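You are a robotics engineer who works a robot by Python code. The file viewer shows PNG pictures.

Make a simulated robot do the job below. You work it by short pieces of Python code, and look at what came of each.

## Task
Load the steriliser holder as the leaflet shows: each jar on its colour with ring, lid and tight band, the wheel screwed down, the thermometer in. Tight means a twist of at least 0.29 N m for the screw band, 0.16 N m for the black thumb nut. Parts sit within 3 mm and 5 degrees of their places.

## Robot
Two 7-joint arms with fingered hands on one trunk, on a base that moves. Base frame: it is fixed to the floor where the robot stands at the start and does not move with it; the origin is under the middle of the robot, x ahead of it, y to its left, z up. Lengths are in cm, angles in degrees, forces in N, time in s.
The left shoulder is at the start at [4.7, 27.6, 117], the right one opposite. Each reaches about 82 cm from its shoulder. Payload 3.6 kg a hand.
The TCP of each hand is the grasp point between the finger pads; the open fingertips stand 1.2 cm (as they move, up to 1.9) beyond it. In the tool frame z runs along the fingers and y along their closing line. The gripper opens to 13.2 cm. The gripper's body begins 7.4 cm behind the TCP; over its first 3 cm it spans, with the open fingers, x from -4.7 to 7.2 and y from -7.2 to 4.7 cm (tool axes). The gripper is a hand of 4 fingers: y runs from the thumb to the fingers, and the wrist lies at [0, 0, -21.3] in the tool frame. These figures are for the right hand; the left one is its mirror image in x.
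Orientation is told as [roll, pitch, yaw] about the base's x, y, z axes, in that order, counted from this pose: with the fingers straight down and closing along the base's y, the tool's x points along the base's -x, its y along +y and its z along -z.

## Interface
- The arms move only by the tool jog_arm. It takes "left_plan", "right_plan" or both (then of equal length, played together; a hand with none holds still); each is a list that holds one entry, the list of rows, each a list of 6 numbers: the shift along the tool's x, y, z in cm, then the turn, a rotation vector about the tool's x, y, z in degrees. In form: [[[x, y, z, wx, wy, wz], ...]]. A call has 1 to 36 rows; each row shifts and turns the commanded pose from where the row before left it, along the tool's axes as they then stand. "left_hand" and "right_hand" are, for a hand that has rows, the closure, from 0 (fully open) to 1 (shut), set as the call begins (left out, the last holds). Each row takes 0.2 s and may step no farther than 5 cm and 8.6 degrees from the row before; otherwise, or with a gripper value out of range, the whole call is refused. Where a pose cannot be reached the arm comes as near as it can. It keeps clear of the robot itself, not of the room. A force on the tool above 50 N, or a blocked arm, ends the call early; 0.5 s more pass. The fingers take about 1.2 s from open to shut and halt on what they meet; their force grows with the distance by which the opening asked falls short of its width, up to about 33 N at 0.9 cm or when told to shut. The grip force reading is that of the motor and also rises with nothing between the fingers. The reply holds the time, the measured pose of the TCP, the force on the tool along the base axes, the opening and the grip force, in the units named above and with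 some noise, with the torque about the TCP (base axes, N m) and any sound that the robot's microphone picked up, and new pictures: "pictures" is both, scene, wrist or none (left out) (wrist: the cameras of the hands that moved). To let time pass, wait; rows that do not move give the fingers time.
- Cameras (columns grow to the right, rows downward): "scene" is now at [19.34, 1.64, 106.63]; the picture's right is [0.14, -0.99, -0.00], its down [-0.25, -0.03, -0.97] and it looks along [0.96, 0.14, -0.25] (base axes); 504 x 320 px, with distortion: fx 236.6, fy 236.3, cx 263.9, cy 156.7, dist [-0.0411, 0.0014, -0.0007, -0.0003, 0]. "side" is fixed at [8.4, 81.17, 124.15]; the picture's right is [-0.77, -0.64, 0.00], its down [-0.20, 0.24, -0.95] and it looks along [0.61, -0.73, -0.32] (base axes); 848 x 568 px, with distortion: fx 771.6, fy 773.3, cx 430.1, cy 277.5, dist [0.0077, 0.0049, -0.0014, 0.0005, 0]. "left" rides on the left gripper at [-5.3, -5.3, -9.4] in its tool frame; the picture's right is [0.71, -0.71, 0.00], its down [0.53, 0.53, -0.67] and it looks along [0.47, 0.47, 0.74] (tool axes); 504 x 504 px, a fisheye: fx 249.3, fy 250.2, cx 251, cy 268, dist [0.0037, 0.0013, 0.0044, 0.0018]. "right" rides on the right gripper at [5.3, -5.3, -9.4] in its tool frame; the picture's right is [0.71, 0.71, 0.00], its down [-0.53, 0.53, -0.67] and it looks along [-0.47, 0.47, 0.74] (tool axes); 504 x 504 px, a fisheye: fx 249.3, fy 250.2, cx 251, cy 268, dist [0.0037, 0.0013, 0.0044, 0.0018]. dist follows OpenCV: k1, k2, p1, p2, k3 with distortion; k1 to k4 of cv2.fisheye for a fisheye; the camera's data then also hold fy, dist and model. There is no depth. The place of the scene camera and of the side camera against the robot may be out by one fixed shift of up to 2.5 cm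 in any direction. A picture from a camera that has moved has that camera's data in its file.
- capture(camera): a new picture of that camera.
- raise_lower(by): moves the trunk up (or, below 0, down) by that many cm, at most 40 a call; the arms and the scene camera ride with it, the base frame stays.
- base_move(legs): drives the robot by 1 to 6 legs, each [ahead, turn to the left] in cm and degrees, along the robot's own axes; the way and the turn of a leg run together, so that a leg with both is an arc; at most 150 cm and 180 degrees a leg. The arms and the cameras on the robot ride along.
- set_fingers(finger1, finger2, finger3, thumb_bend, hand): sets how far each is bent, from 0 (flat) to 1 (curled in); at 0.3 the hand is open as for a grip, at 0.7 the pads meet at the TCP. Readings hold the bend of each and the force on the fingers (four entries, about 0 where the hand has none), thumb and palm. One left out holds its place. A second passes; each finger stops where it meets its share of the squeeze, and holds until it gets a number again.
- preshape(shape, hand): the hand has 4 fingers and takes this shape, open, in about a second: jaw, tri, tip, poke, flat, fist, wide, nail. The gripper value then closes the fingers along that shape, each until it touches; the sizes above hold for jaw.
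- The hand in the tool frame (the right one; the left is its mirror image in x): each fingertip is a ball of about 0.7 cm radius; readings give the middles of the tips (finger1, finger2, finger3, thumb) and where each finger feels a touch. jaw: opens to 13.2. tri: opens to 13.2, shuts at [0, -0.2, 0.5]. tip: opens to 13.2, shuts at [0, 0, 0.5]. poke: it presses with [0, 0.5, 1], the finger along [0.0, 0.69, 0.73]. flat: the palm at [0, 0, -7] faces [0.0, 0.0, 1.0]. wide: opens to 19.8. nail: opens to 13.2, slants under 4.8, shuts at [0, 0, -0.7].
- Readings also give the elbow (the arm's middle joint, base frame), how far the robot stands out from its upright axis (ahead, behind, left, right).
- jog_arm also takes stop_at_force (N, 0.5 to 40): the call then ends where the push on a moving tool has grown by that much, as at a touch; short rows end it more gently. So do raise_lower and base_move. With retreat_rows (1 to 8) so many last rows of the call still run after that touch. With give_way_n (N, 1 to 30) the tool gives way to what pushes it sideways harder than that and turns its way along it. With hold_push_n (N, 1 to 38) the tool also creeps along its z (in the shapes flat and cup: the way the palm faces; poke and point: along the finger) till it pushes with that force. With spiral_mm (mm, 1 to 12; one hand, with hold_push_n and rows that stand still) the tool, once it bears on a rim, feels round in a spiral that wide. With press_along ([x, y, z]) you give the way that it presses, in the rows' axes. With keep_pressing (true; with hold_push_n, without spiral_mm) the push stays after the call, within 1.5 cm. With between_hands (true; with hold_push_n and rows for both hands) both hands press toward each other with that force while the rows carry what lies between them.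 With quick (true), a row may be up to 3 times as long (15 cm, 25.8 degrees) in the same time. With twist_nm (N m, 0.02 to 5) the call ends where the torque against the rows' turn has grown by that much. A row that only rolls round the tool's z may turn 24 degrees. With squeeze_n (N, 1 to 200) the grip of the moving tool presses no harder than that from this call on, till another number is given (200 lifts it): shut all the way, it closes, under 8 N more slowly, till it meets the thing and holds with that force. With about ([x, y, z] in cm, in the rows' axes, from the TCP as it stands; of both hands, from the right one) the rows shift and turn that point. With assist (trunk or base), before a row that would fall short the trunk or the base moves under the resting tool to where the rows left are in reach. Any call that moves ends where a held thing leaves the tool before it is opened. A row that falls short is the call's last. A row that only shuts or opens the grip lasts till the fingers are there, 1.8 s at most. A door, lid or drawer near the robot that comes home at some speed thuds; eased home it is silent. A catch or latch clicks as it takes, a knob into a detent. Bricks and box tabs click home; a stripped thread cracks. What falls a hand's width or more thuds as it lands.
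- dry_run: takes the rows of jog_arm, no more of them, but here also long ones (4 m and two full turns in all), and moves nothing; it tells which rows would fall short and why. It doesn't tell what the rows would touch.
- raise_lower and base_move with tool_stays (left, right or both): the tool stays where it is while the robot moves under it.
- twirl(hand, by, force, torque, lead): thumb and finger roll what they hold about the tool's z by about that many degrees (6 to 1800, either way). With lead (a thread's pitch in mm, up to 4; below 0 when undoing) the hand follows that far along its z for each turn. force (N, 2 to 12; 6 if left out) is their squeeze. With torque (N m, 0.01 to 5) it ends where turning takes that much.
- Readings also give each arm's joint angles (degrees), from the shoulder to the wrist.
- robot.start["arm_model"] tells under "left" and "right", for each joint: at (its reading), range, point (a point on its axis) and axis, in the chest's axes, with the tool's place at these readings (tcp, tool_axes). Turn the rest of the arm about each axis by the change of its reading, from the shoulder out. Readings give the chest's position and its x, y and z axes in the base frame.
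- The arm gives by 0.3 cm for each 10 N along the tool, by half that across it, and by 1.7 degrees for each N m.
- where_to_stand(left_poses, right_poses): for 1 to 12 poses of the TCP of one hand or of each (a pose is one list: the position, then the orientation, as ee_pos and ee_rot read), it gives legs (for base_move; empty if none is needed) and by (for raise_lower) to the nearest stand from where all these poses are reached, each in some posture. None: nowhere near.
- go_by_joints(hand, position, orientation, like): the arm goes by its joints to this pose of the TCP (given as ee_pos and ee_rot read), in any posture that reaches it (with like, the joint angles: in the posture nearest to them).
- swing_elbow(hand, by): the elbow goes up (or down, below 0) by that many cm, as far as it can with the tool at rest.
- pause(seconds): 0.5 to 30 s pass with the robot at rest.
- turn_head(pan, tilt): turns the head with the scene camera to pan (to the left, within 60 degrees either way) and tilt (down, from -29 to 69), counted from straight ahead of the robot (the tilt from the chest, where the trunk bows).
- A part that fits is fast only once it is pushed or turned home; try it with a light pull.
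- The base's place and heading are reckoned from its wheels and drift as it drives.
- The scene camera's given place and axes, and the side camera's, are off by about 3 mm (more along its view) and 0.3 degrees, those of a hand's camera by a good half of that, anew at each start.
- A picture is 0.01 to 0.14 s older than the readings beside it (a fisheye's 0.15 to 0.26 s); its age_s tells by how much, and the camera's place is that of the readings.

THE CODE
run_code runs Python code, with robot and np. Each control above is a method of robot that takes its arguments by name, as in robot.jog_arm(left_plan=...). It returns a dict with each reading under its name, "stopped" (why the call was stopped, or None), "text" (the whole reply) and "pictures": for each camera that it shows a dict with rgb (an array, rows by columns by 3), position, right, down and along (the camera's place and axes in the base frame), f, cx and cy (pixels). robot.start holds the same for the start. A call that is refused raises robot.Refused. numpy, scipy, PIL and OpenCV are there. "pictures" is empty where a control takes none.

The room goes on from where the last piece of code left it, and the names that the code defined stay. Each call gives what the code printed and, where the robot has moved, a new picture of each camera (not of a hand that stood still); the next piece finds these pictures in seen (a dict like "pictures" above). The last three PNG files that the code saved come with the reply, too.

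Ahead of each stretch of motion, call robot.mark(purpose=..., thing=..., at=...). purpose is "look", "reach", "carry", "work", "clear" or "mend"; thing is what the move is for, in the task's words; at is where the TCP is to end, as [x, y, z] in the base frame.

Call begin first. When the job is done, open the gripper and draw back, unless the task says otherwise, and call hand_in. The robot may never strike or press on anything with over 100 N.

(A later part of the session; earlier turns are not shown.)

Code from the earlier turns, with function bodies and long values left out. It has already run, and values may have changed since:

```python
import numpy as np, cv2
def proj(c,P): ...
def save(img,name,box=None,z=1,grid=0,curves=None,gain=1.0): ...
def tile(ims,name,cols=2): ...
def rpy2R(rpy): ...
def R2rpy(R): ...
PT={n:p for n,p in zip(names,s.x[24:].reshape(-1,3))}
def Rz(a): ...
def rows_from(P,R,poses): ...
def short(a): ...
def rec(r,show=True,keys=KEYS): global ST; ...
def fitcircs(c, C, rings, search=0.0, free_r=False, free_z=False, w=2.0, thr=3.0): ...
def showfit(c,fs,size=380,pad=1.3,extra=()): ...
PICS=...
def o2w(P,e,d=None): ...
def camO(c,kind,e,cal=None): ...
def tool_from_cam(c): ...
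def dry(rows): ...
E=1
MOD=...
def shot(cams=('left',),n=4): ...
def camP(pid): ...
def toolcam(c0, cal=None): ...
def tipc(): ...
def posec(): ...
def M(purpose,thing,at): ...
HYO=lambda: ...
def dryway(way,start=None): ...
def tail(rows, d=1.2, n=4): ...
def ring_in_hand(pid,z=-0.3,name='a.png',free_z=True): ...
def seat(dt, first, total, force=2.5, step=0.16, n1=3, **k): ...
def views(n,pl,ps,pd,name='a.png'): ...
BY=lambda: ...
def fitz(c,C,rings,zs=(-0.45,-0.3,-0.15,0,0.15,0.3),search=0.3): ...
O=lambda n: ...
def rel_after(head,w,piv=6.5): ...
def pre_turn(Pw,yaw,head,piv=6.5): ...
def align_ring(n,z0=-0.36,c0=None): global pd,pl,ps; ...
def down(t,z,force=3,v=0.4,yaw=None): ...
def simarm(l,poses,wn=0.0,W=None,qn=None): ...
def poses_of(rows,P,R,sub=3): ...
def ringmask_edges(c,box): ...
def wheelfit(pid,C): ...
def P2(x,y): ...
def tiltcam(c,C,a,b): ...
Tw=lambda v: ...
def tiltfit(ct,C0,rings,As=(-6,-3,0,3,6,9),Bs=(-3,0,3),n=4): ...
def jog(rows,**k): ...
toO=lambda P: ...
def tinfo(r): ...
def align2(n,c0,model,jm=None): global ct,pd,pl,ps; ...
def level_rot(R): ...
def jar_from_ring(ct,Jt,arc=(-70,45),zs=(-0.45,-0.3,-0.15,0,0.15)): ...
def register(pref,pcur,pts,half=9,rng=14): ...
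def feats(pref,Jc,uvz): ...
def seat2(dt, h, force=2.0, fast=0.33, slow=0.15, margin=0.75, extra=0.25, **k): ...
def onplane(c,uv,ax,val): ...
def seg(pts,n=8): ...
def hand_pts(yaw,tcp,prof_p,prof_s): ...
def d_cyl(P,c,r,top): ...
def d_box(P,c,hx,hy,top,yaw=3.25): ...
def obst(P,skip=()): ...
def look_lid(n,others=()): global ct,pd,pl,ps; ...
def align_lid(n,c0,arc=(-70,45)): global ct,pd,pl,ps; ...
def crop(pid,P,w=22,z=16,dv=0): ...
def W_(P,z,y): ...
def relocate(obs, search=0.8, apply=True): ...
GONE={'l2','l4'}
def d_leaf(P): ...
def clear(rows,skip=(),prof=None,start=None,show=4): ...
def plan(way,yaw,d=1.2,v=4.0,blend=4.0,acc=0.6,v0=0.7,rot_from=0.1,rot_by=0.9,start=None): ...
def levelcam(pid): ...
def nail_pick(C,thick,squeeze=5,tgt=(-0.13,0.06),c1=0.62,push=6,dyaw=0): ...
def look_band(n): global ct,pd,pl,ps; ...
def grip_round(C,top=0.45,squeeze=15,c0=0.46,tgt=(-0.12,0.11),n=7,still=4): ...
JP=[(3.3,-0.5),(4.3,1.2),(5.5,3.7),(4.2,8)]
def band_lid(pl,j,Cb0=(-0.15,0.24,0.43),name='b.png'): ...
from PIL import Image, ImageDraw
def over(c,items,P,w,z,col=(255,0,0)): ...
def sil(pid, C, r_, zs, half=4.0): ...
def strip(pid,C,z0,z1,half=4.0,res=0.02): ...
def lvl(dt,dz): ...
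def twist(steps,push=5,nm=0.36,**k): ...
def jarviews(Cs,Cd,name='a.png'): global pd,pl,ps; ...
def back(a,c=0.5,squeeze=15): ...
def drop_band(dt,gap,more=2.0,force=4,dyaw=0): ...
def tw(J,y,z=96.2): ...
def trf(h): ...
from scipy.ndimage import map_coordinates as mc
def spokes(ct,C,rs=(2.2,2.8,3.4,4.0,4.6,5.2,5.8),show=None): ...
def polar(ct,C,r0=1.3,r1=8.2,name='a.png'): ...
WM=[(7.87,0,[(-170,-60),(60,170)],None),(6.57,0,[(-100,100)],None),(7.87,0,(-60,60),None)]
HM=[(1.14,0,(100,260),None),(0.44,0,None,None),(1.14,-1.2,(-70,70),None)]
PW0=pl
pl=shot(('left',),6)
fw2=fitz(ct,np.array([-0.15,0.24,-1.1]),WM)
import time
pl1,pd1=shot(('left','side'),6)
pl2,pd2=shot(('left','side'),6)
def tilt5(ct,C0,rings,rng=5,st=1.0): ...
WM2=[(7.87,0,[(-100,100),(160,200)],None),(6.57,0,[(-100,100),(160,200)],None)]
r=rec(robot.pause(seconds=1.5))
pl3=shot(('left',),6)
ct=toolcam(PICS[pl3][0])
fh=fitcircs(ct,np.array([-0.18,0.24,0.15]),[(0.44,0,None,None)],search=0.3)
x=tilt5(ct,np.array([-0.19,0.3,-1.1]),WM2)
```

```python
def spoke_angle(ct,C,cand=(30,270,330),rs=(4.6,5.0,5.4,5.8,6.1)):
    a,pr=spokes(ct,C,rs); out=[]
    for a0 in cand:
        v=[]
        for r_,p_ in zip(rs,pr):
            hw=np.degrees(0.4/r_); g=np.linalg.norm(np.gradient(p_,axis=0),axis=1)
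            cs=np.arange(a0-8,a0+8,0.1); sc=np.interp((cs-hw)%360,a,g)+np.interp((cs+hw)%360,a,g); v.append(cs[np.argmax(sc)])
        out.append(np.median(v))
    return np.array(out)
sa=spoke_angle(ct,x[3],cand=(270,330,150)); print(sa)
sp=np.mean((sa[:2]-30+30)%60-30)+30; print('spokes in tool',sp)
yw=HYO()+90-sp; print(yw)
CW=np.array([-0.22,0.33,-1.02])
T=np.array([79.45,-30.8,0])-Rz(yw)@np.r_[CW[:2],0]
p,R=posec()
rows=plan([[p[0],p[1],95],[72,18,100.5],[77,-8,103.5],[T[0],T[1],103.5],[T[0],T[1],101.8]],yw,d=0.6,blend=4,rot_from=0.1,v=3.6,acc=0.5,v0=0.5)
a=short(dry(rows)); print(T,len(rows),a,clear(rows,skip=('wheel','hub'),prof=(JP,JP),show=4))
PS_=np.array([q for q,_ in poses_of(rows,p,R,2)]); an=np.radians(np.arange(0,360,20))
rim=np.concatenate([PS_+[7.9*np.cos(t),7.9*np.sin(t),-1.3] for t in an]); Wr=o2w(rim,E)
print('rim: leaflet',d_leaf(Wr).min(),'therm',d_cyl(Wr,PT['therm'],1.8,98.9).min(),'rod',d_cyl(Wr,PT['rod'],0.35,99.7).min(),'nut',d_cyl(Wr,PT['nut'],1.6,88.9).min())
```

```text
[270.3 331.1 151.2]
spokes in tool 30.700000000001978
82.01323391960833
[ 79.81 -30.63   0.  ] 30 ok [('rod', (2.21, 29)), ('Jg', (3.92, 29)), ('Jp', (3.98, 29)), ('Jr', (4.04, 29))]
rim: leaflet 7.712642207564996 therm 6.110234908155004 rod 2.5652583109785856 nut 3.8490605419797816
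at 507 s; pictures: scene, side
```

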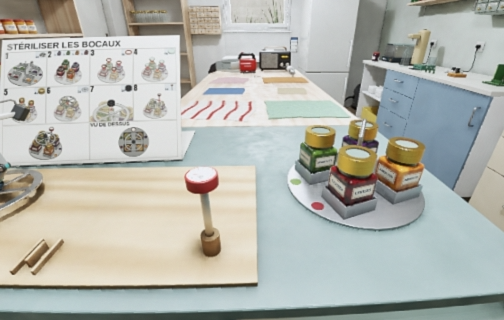

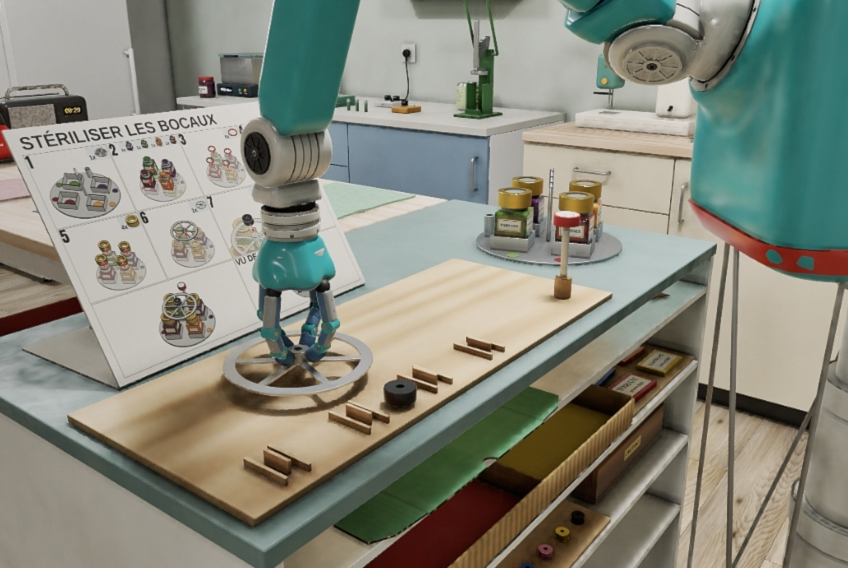

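```python
ps0,pd0=shot(('scene','side'),8)
r=jog(rows); tinfo(r); GONE|={'wheel','hub'}; print(posec()[0],R2rpy(posec()[1]))
pl,ps,pd=shot(('left','scene','side'),10)
Cs=O('rod')[:2]; Cd=Cs+[-0.8,-0.95]
def strip2(pid,C,z0,z1,half,res,zoom=1):
    c=camO(*PICS[pid]); img=c['rgb'].astype(float)
    v=np.array(C)[:2]-c['position'][:2]; v/=np.linalg.norm(v); n=np.array([v[1],-v[0],0])
    s=np.arange(-half,half,res); zz=np.arange(z1,z0,-res)
    P=np.r_[C[:2],0][None,None]+s[None,:,None]*n+zz[:,None,None]*np.array([0,0,1.])
    U=proj(c,P.reshape(-1,3)).reshape(len(zz),len(s),2)
    im=np.stack([mc(img[...,k],[U[...,1],U[...,0]],order=3) for k in range(3)],2)
    return Image.fromarray(np.clip(im,0,255).astype(np.uint8)),n
a_,n1=strip2(ps,Cs,95.5,104,9,0.01); b_,n2=strip2(pd,Cd,95.5,104,9,0.01); print(n1,n2)
tile([a_,b_],'a.png',1)
save(camP(pl),'b.png',(100,80,400,340),5)
```

```text
clock 513.7; stopped None; ee_pos [80.0, -30.78, 102.26]; ee_rot [-0.1, 0.4, 82.1]; contact_force [-1.3, 0.4, -1.2]; wrist_torque [-0.01, -0.02, 0.02]; opening 1.86; finger_force 11.7; finger forces [6.5, 12.3, 12.2, 0.0, 8.6, 0.1]; fingertips [[-1.31, 0.06, 0.39], [-0.02, 1.8, 0.55], [1.75, -0.04, 0.44], [0.0, -1.07, 0.39]]; joint angles [69.2, 47.7, -53.5, 76.4, -101.0, 97.8, 77.5]; 
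  * left_touch [[-0.87, 0.16, 0.34], [0.04, 1.47, 0.51], [1.35, 0.23, 0.45], [0.13, -0.84, 0.39]]
  * left joints allow a turn about the tool's z of [250.0, -100.0]
contacts (inward, below): [(0.43, -0.05), (0.33, -0.04), (0.41, 0.01), (0.23, 0.0)]
[ 79.9  -30.61 102.14] [-0.03  0.42 82.14]
[-0.37 -0.93  0.  ] [-0.86 -0.52  0.  ]
at 514 s; pictures: scene, left, side, a.png, b.png
```

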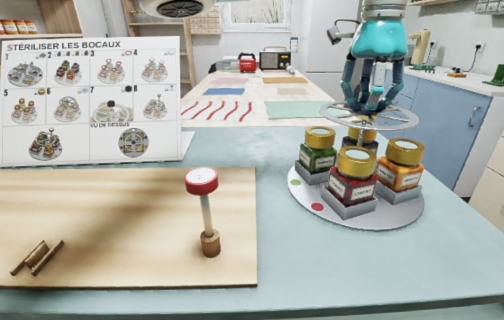

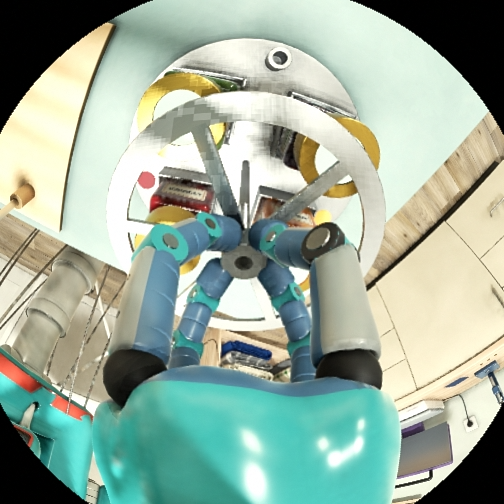

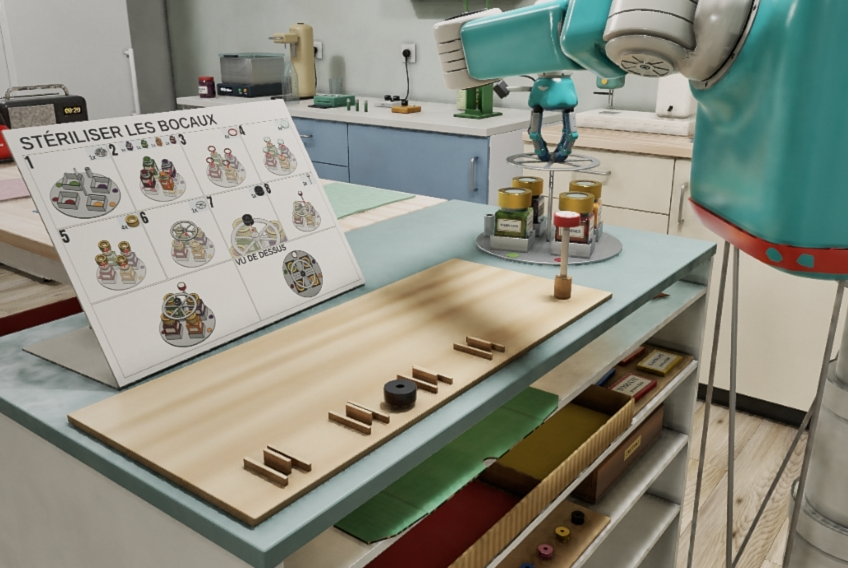

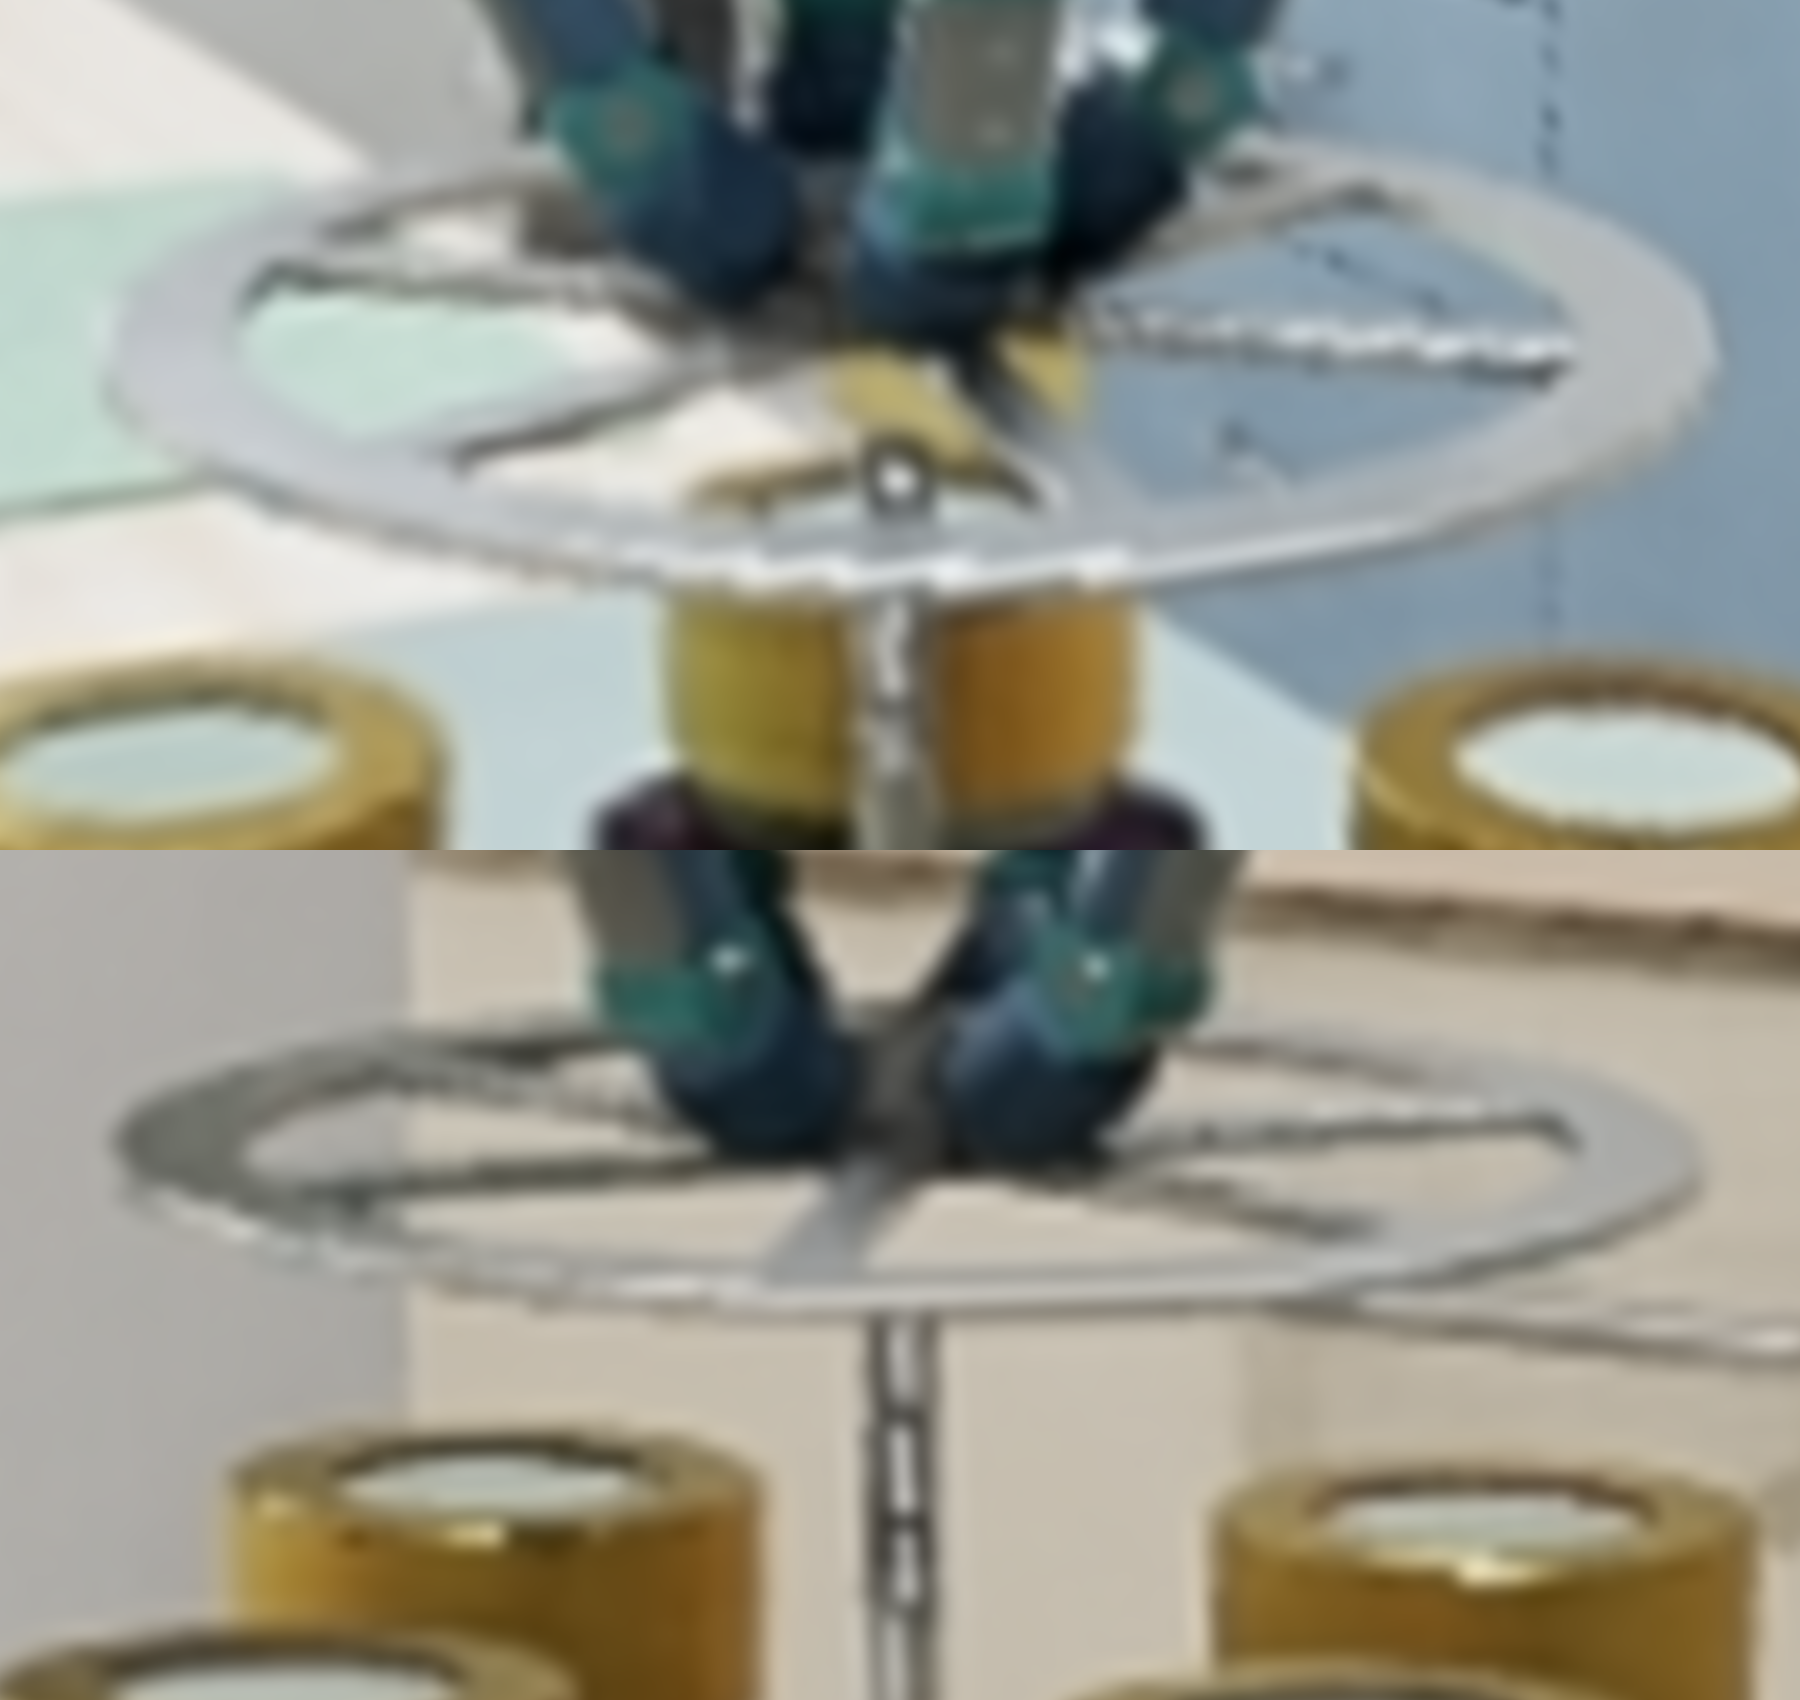

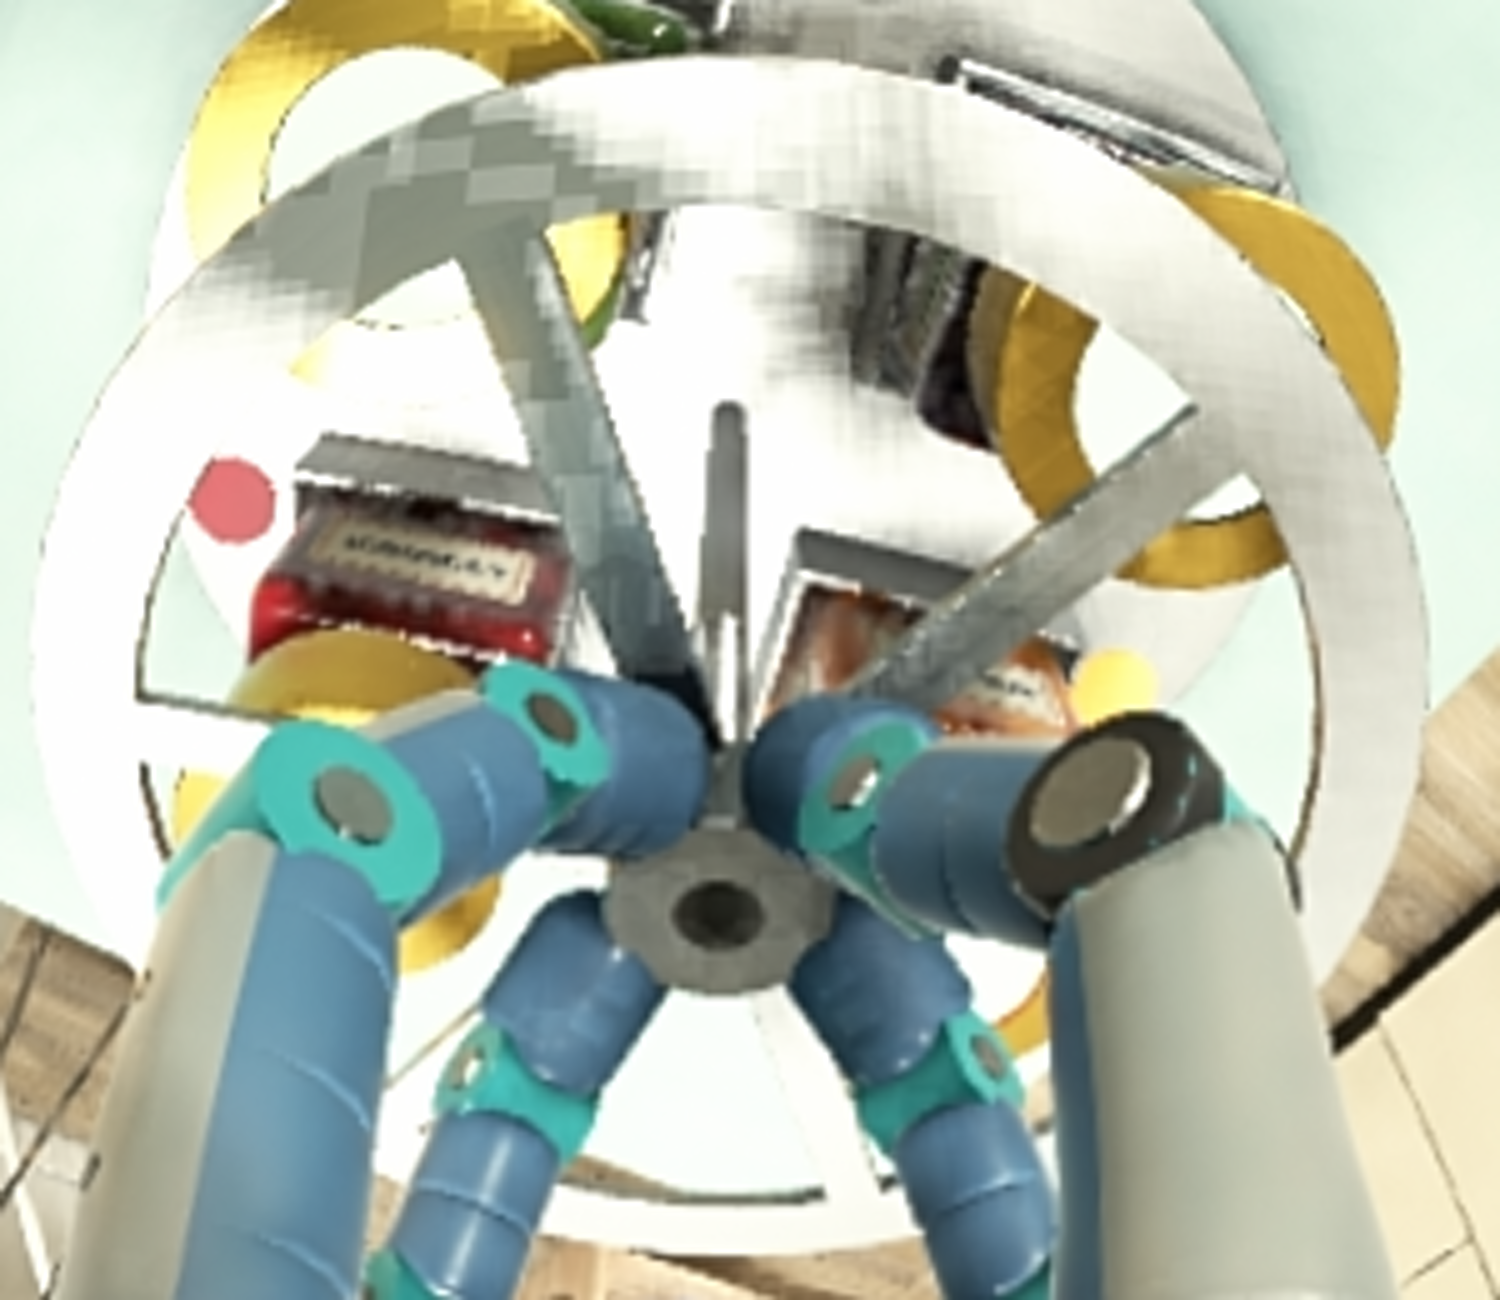

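```python
cl_,Tl=levelcam(pl); p,R=tool_from_cam(PICS[pl][0]); print('rod by model',Tl('rod'))
x=tilt5(cl_,np.array([-0.22,0.33,-1.02]),WM2); print('wheel in level frame',x[1:4])
fh=fitcircs(cl_,x[3]+[0,0,1.22],[(0.44,0,None,None)],search=0.3); print('hole top',fh['C'])
def vstrip(c,C,z0,z1,half=1.2,res=0.01):
    img=c['rgb'].astype(float); v=np.array(C)[:2]-c['position'][:2]; v/=np.linalg.norm(v); n=np.array([v[1],-v[0],0])
    s=np.arange(-half,half+1e-6,res); zz=np.arange(z1,z0,-0.02)
    P=np.r_[C[:2],0][None,None]+s[None,:,None]*n+zz[:,None,None]*np.array([0,0,1.])
    U=proj(c,P.reshape(-1,3)).reshape(len(zz),len(s),2)
    return s,zz,np.stack([mc(img[...,k],[U[...,1],U[...,0]],order=3) for k in range(3)],2),n
s,zz,im,n=vstrip(cl_,x[3],-17,1.5); print('right',n)
g=np.linalg.norm(np.gradient(im,axis=1),axis=2)
for z in (-5,-6,-7,-8,-10,-12,-14):
    i=np.argmin(abs(zz-z)); gg=g[i-10:i+10].mean(0); L=(s>-0.6)&(s<-0.15); Rr=(s>0.15)&(s<0.6)
    a,b=s[L][np.argmax(gg[L])],s[Rr][np.argmax(gg[Rr])]; print(z,'%.2f %.2f centre %.3f width %.2f'%(a,b,(a+b)/2,b-a))
I=Image.fromarray(np.clip(im,0,255).astype(np.uint8)); d=ImageDraw.Draw(I); d.line([(120,0),(120,I.size[1])],fill=(255,0,0)); I.save('a.png')
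for nm,P in (('Bg',None),('Bp',None)):
    pass
```

```text
rod by model [-0.34  0.46 -2.48]
0.66 (np.float64(0.0), np.float64(0.0), array([-0.27,  0.28, -1.01]))
0.66 (np.float64(0.0), np.float64(0.0), array([-0.27,  0.28, -1.01]))
0.67 (np.float64(0.5), np.float64(0.0), array([-0.29,  0.26, -1.03]))
wheel in level frame (np.float64(0.5), np.float64(0.0), array([-0.29,  0.26, -1.03]))
hole top [-0.22  0.34  0.19]
right [0.72 0.69 0.  ]
-5 -0.20 0.18 centre -0.010 width 0.38
-6 -0.19 0.17 centre -0.010 width 0.36
-7 -0.19 0.52 centre 0.165 width 0.71
-8 -0.19 0.54 centre 0.175 width 0.73
-10 -0.19 0.51 centre 0.160 width 0.70
-12 -0.21 0.56 centre 0.175 width 0.77
-14 -0.21 0.51 centre 0.150 width 0.72
at 514 s; pictures: a.png
```

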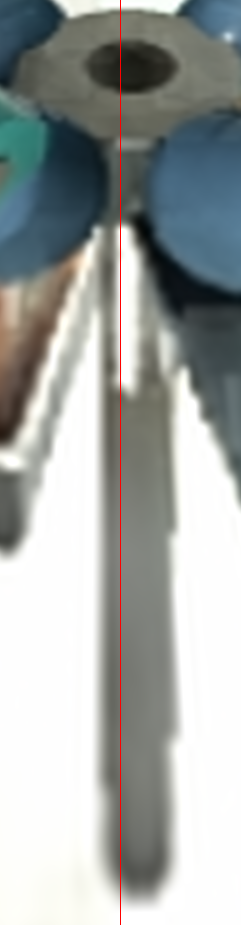

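```python
rows=[lvl([0.06,0.01],0.15),lvl([0.05,0.005],0.28),lvl([0,0],0.25)]+[lvl([0,0],0.15)]*5+[lvl([0,0],0.3)]*7+[lvl([0,0],0.15)]*8
p0=posec()[0]
r=jog(rows,stop_at_force=3); tinfo(r); print(posec()[0],posec()[0]-p0)
pl,ps,pd=shot(('left','scene','side'),10)
a_,n1=strip2(ps,Cs,94.5,103,9,0.01); b_,n2=strip2(pd,Cd,94.5,103,9,0.01)
tile([a_,b_],'a.png',1)
```

```text
clock 518.8; stopped stopped in row 23 (left hand): the force on the tool changed by as much as was asked; the commanded pose now lies on the row's line, as far along as the tool got; ee_pos [79.95, -30.56, 97.81]; ee_rot [0.0, 0.4, 82.1]; contact_force [0.5, 1.5, 1.5]; wrist_torque [0.01, 0.05, -0.02]; opening 1.87; finger_force 12.1; finger forces [7.3, 13.8, 12.5, 0.0, 9.1, 0.0]; fingertips [[-1.22, 0.02, 0.38], [-0.03, 1.87, 0.38], [1.78, 0.0, 0.48], [0.0, -1.07, 0.39]]; joint angles [65.6, 46.6, -55.1, 75.8, -103.3, 93.5, 76.8]; 
  * left_touch [[-0.87, 0.23, 0.42], [0.08, 1.55, 0.35], [1.32, 0.24, 0.49], [0.21, -0.79, 0.37]]
  * left joints allow a turn about the tool's z of [250.0, -100.0]
  * stopped in row 23 (left hand) the force on the tool changed by as much as was asked; the commanded pose now lies on the row's line, as far along as the tool got
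contacts (inward, below): [(0.35, 0.04), (0.32, -0.03), (0.46, 0.01), (0.28, -0.02)]
[ 79.96 -30.41  97.99] [ 0.06  0.2  -4.15]
at 519 s; pictures: scene, left, side, a.png
```

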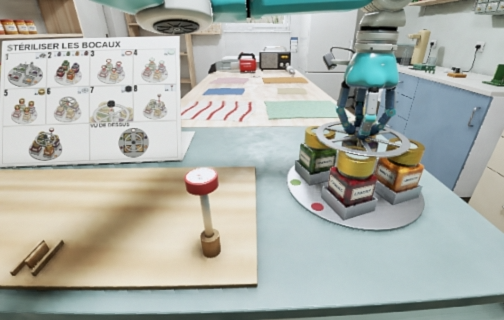

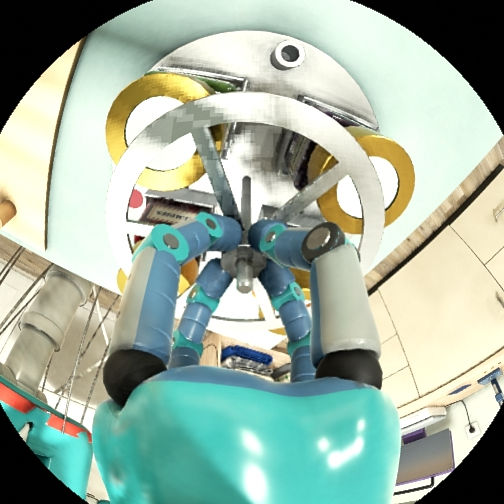

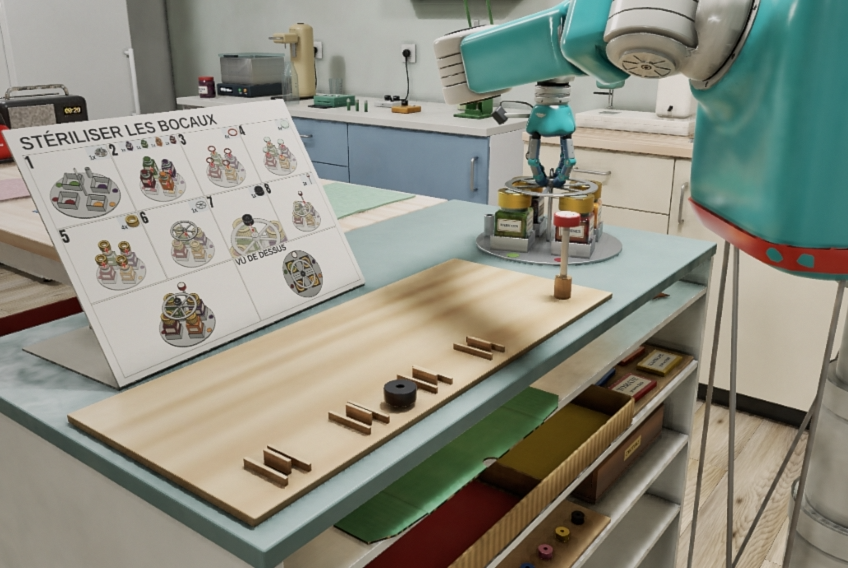

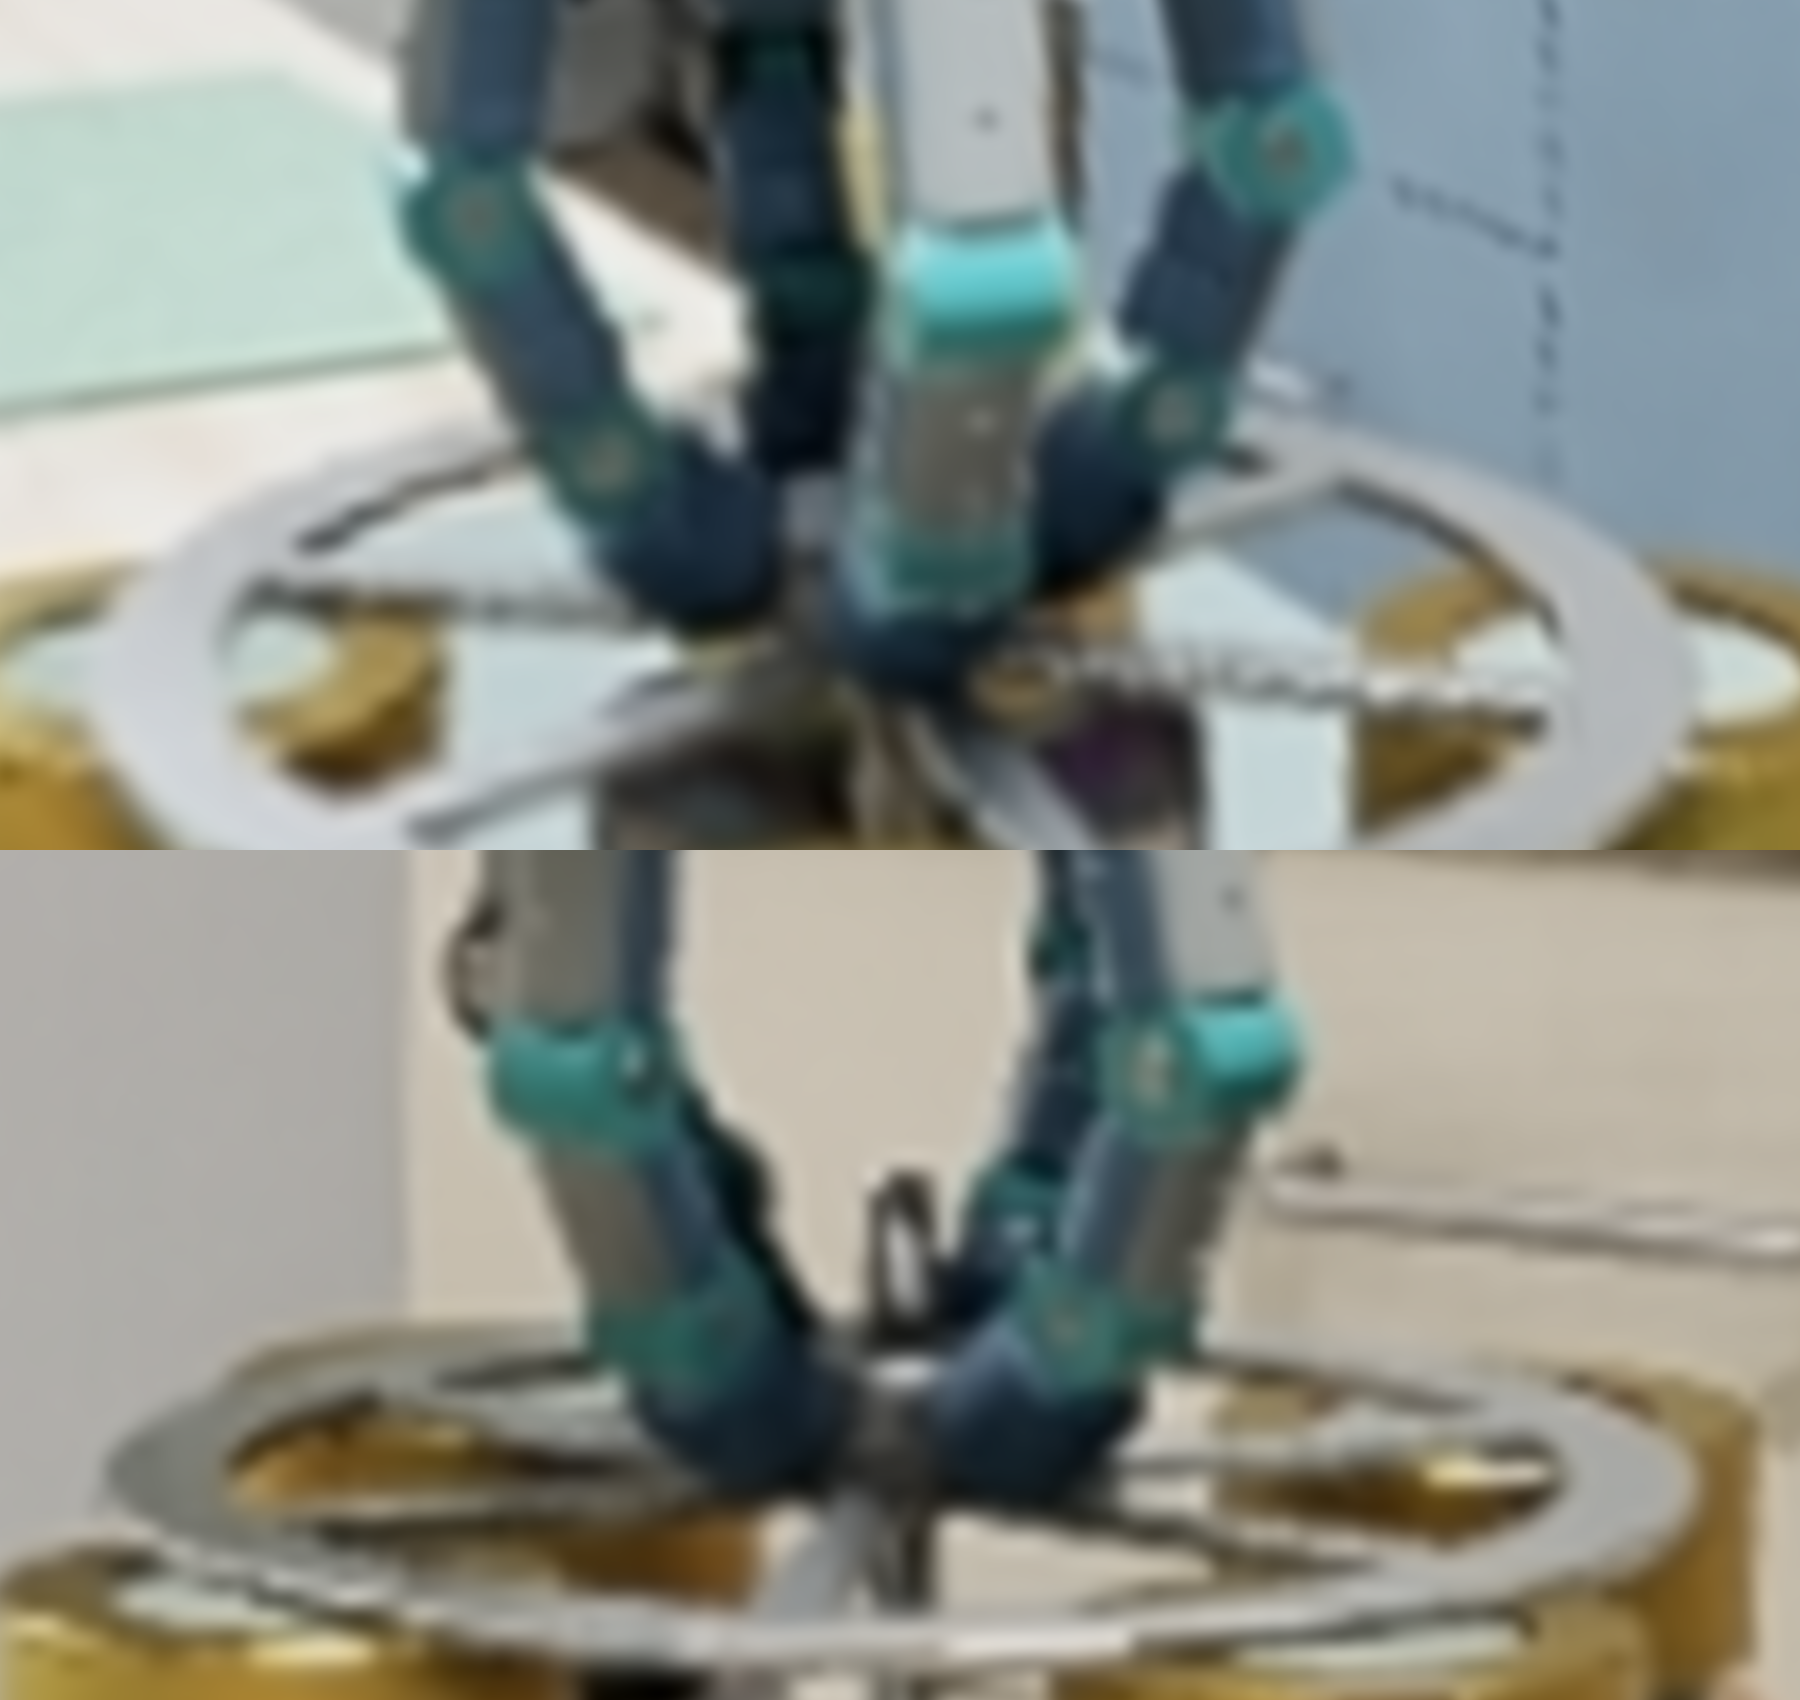

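```python
cl_,Tl=levelcam(pl); p,R=tool_from_cam(PICS[pl][0]); y=R2rpy(R)[2]
x=tilt5(cl_,np.array([-0.27,0.3,-1.0]),WM2); Cw=x[3]
sa=spoke_angle(cl_,Cw,cand=(270,330)); print('spokes',sa+y)
ft=fitcircs(cl_,Tl('tube'),MOD['tube'],search=0.6); d=ft['C']-Cw; print('tube',ft['C']-Tl('tube'),ft['inl'],'dir',np.degrees(np.arctan2(d[1],d[0]))+y,np.hypot(*d[:2]))
PT['Bp']=np.r_[PT['Jp'][:2],96.45]; PT['Bg'][2]=96.45
fs=[ft]
for n in ('Bg','Bp'):
    f_=fitcircs(cl_,Tl(n),[(2.85,-0.03,(-90,90),None),(1.76,0,None,None)],search=0.5); d=f_['C']-Cw; fs.append(f_); print(n,f_['C']-Tl(n),f_['inl'],'dir',np.degrees(np.arctan2(d[1],d[0]))+y,np.hypot(*d[:2]))
print('wheel face z',p[2]+Cw[2],'rod xy by wheel',p[:2]+(Rz(y)@Cw)[:2])
showfit(cl_,fs+[x[4]],1000,1.1).save('b.png')
```

```text
0.72 (np.float64(0.0), np.float64(0.0), array([-0.23,  0.34, -0.98]))
0.74 (np.float64(0.0), np.float64(0.0), array([-0.24,  0.34, -0.98]))
0.72 (np.float64(0.0), np.float64(0.0), array([-0.24,  0.34, -0.98]))
spokes [353.04 412.84]
tube [ 0.19 -0.08  0.  ] 1.0 dir 22.318330994982915 10.659135150198942
Bg [ 0.07 -0.05  0.  ] 0.6333333333333333 dir 68.05247129532808 7.194016850460676
Bp [ 0.21 -0.01  0.  ] 0.6388888888888888 dir -23.599163567830033 7.312561254049924
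wheel face z 97.00403603490567 rod xy by wheel [ 79.59 -30.6 ]
at 519 s; pictures: b.png
```

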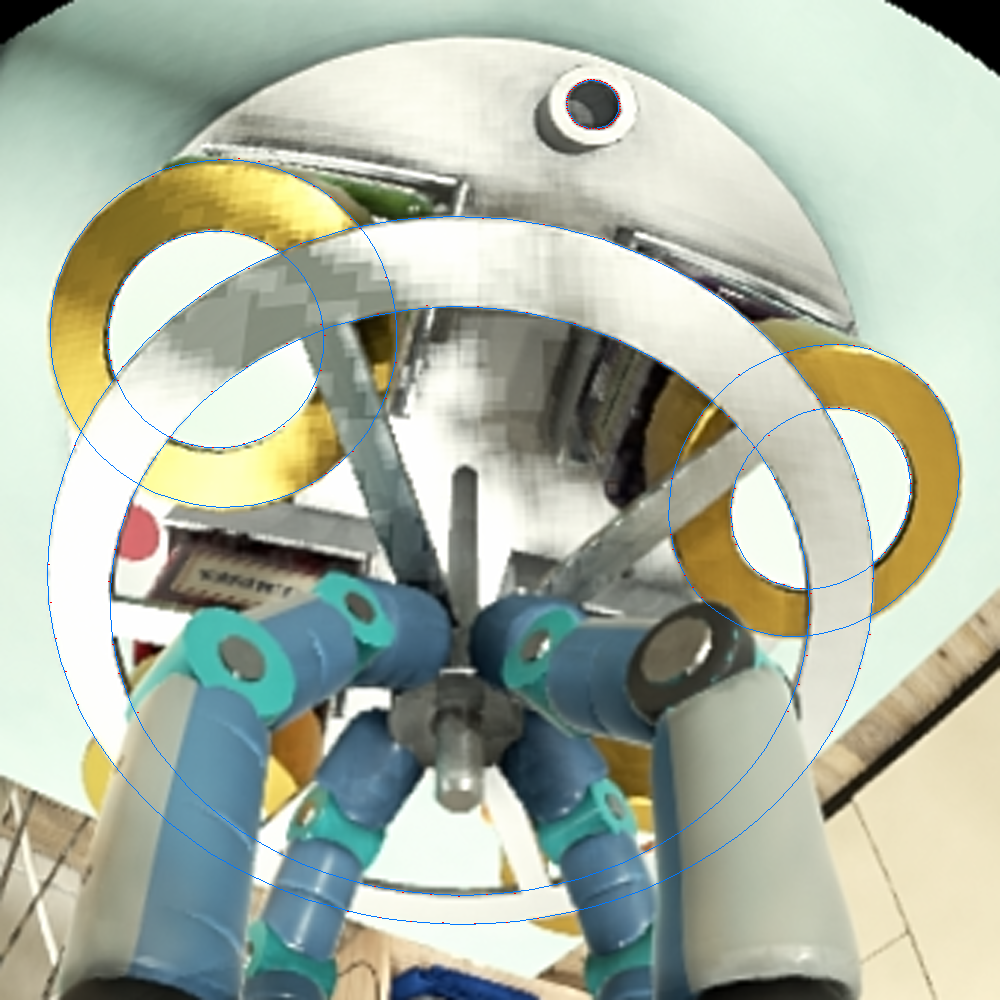

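```python
RODO=np.array([79.57,-30.65]); TUBEO=p+Rz(y)@ft['C']; print(TUBEO)
print(robot.start['arm_model']['left']['range'])
N=O('nut')+[0.4,-0.1,0]
p,R=posec()
def nut_round(via,yp,yr=185,zh=91.3):
    return [[p[0],p[1],103,82]]+[list(v)+[82+(yp-82)*(i+1)/(len(via)+1)] for i,v in enumerate(via)]+[[N[0],N[1],zh,yp],[N[0],N[1],88.3,yp],[N[0],N[1],zh+1,yp]]+[list(v)+[yp+(yr-yp)*(i+1)/(len(via)+1)] for i,v in enumerate(via[::-1])]+[[RODO[0],RODO[1],104,yr],[RODO[0],RODO[1],100,yr],[RODO[0],RODO[1],100,yr-110],[RODO[0],RODO[1],99.5,yr-220],[RODO[0],RODO[1],99,yr-325]]
vias={'a':[[78,-12,103],[72,20,95]],'b':[[78,-12,103],[74,28,94]],'c':[[76,-14,102.5],[68,12,94]],'d':[[78,-12,103],[76,15,97],[68,34,93]]}
for k,v in vias.items():
    for yp in [60,90,120,150]:
        print(k,yp,short(dryway(nut_round(v,yp))))
```

```text
[ 89.45 -26.55  90.63]
[[-66.0, 170.0], [-23.0, 147.0], [-147.0, 147.0], [2.0, 144.0], [-164.0, 164.0], [-115.0, 115.0], [-172.0, 172.0]]
a 60 row 9 joint 6, 7 at it 1.8
a 90 row 9 joint 6, 7 at it 2.2
a 120 ok
a 150 ok
b 60 row 9 joint 6, 7 at it 1.9
b 90 ok
b 120 row 9 joint 6, 7 at it 5.8
b 150 ok
c 60 ok
c 90 ok
c 120 ok
c 150 ok
d 60 row 11 joint 6, 7 at it 2.3
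d 90 row 11 joint 6, 7 at it 5.4
d 120 ok
d 150 ok
at 519 s; pictures: scene, side
```

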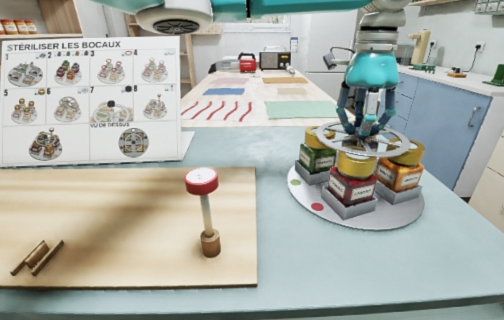

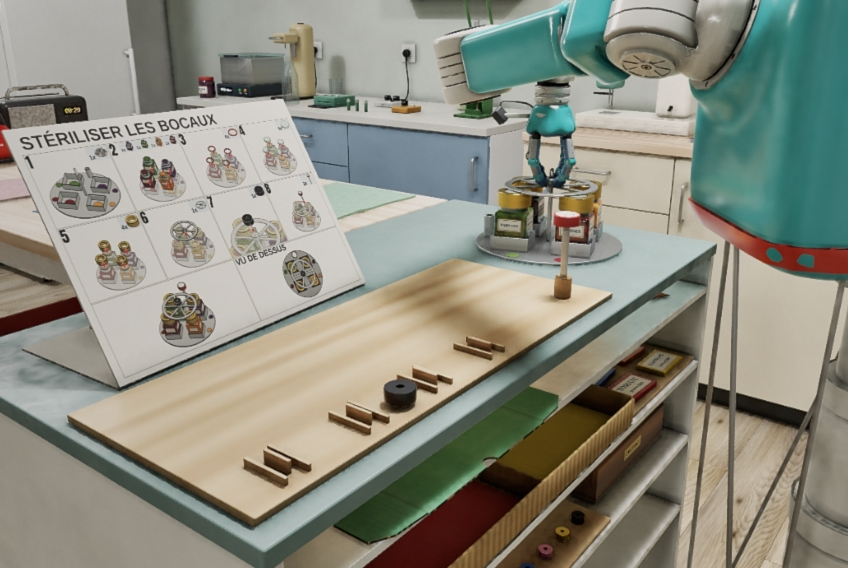

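```python
def full(way):
    P,R=posec(); rows=rows_from(P,R,[(np.array(w[:3],float),rpy2R([0,0,w[3]])) for w in way]); return robot.dry_run(left_plan=[rows])
d=full(nut_round(vias['c'],120)); print({k:v for k,v in d.items() if k!='pictures'})
```

```text
{'stopped': None, 'text': 'every row is in reach\nleft fingertips at the last pose, as now bent (base frame): [[78.6, -31.6, 98.4], [80.8, -32.3, 98.4], [80.8, -29.8, 98.3], [78.8, -30.0, 98.4]]', 'every row is in reach': '', 'left fingertips at the last pose, as now bent (base frame)': [[78.6, -31.6, 98.4], [80.8, -32.3, 98.4], [80.8, -29.8, 98.3], [78.8, -30.0, 98.4]]}
at 519 s; pictures: scene, side
```

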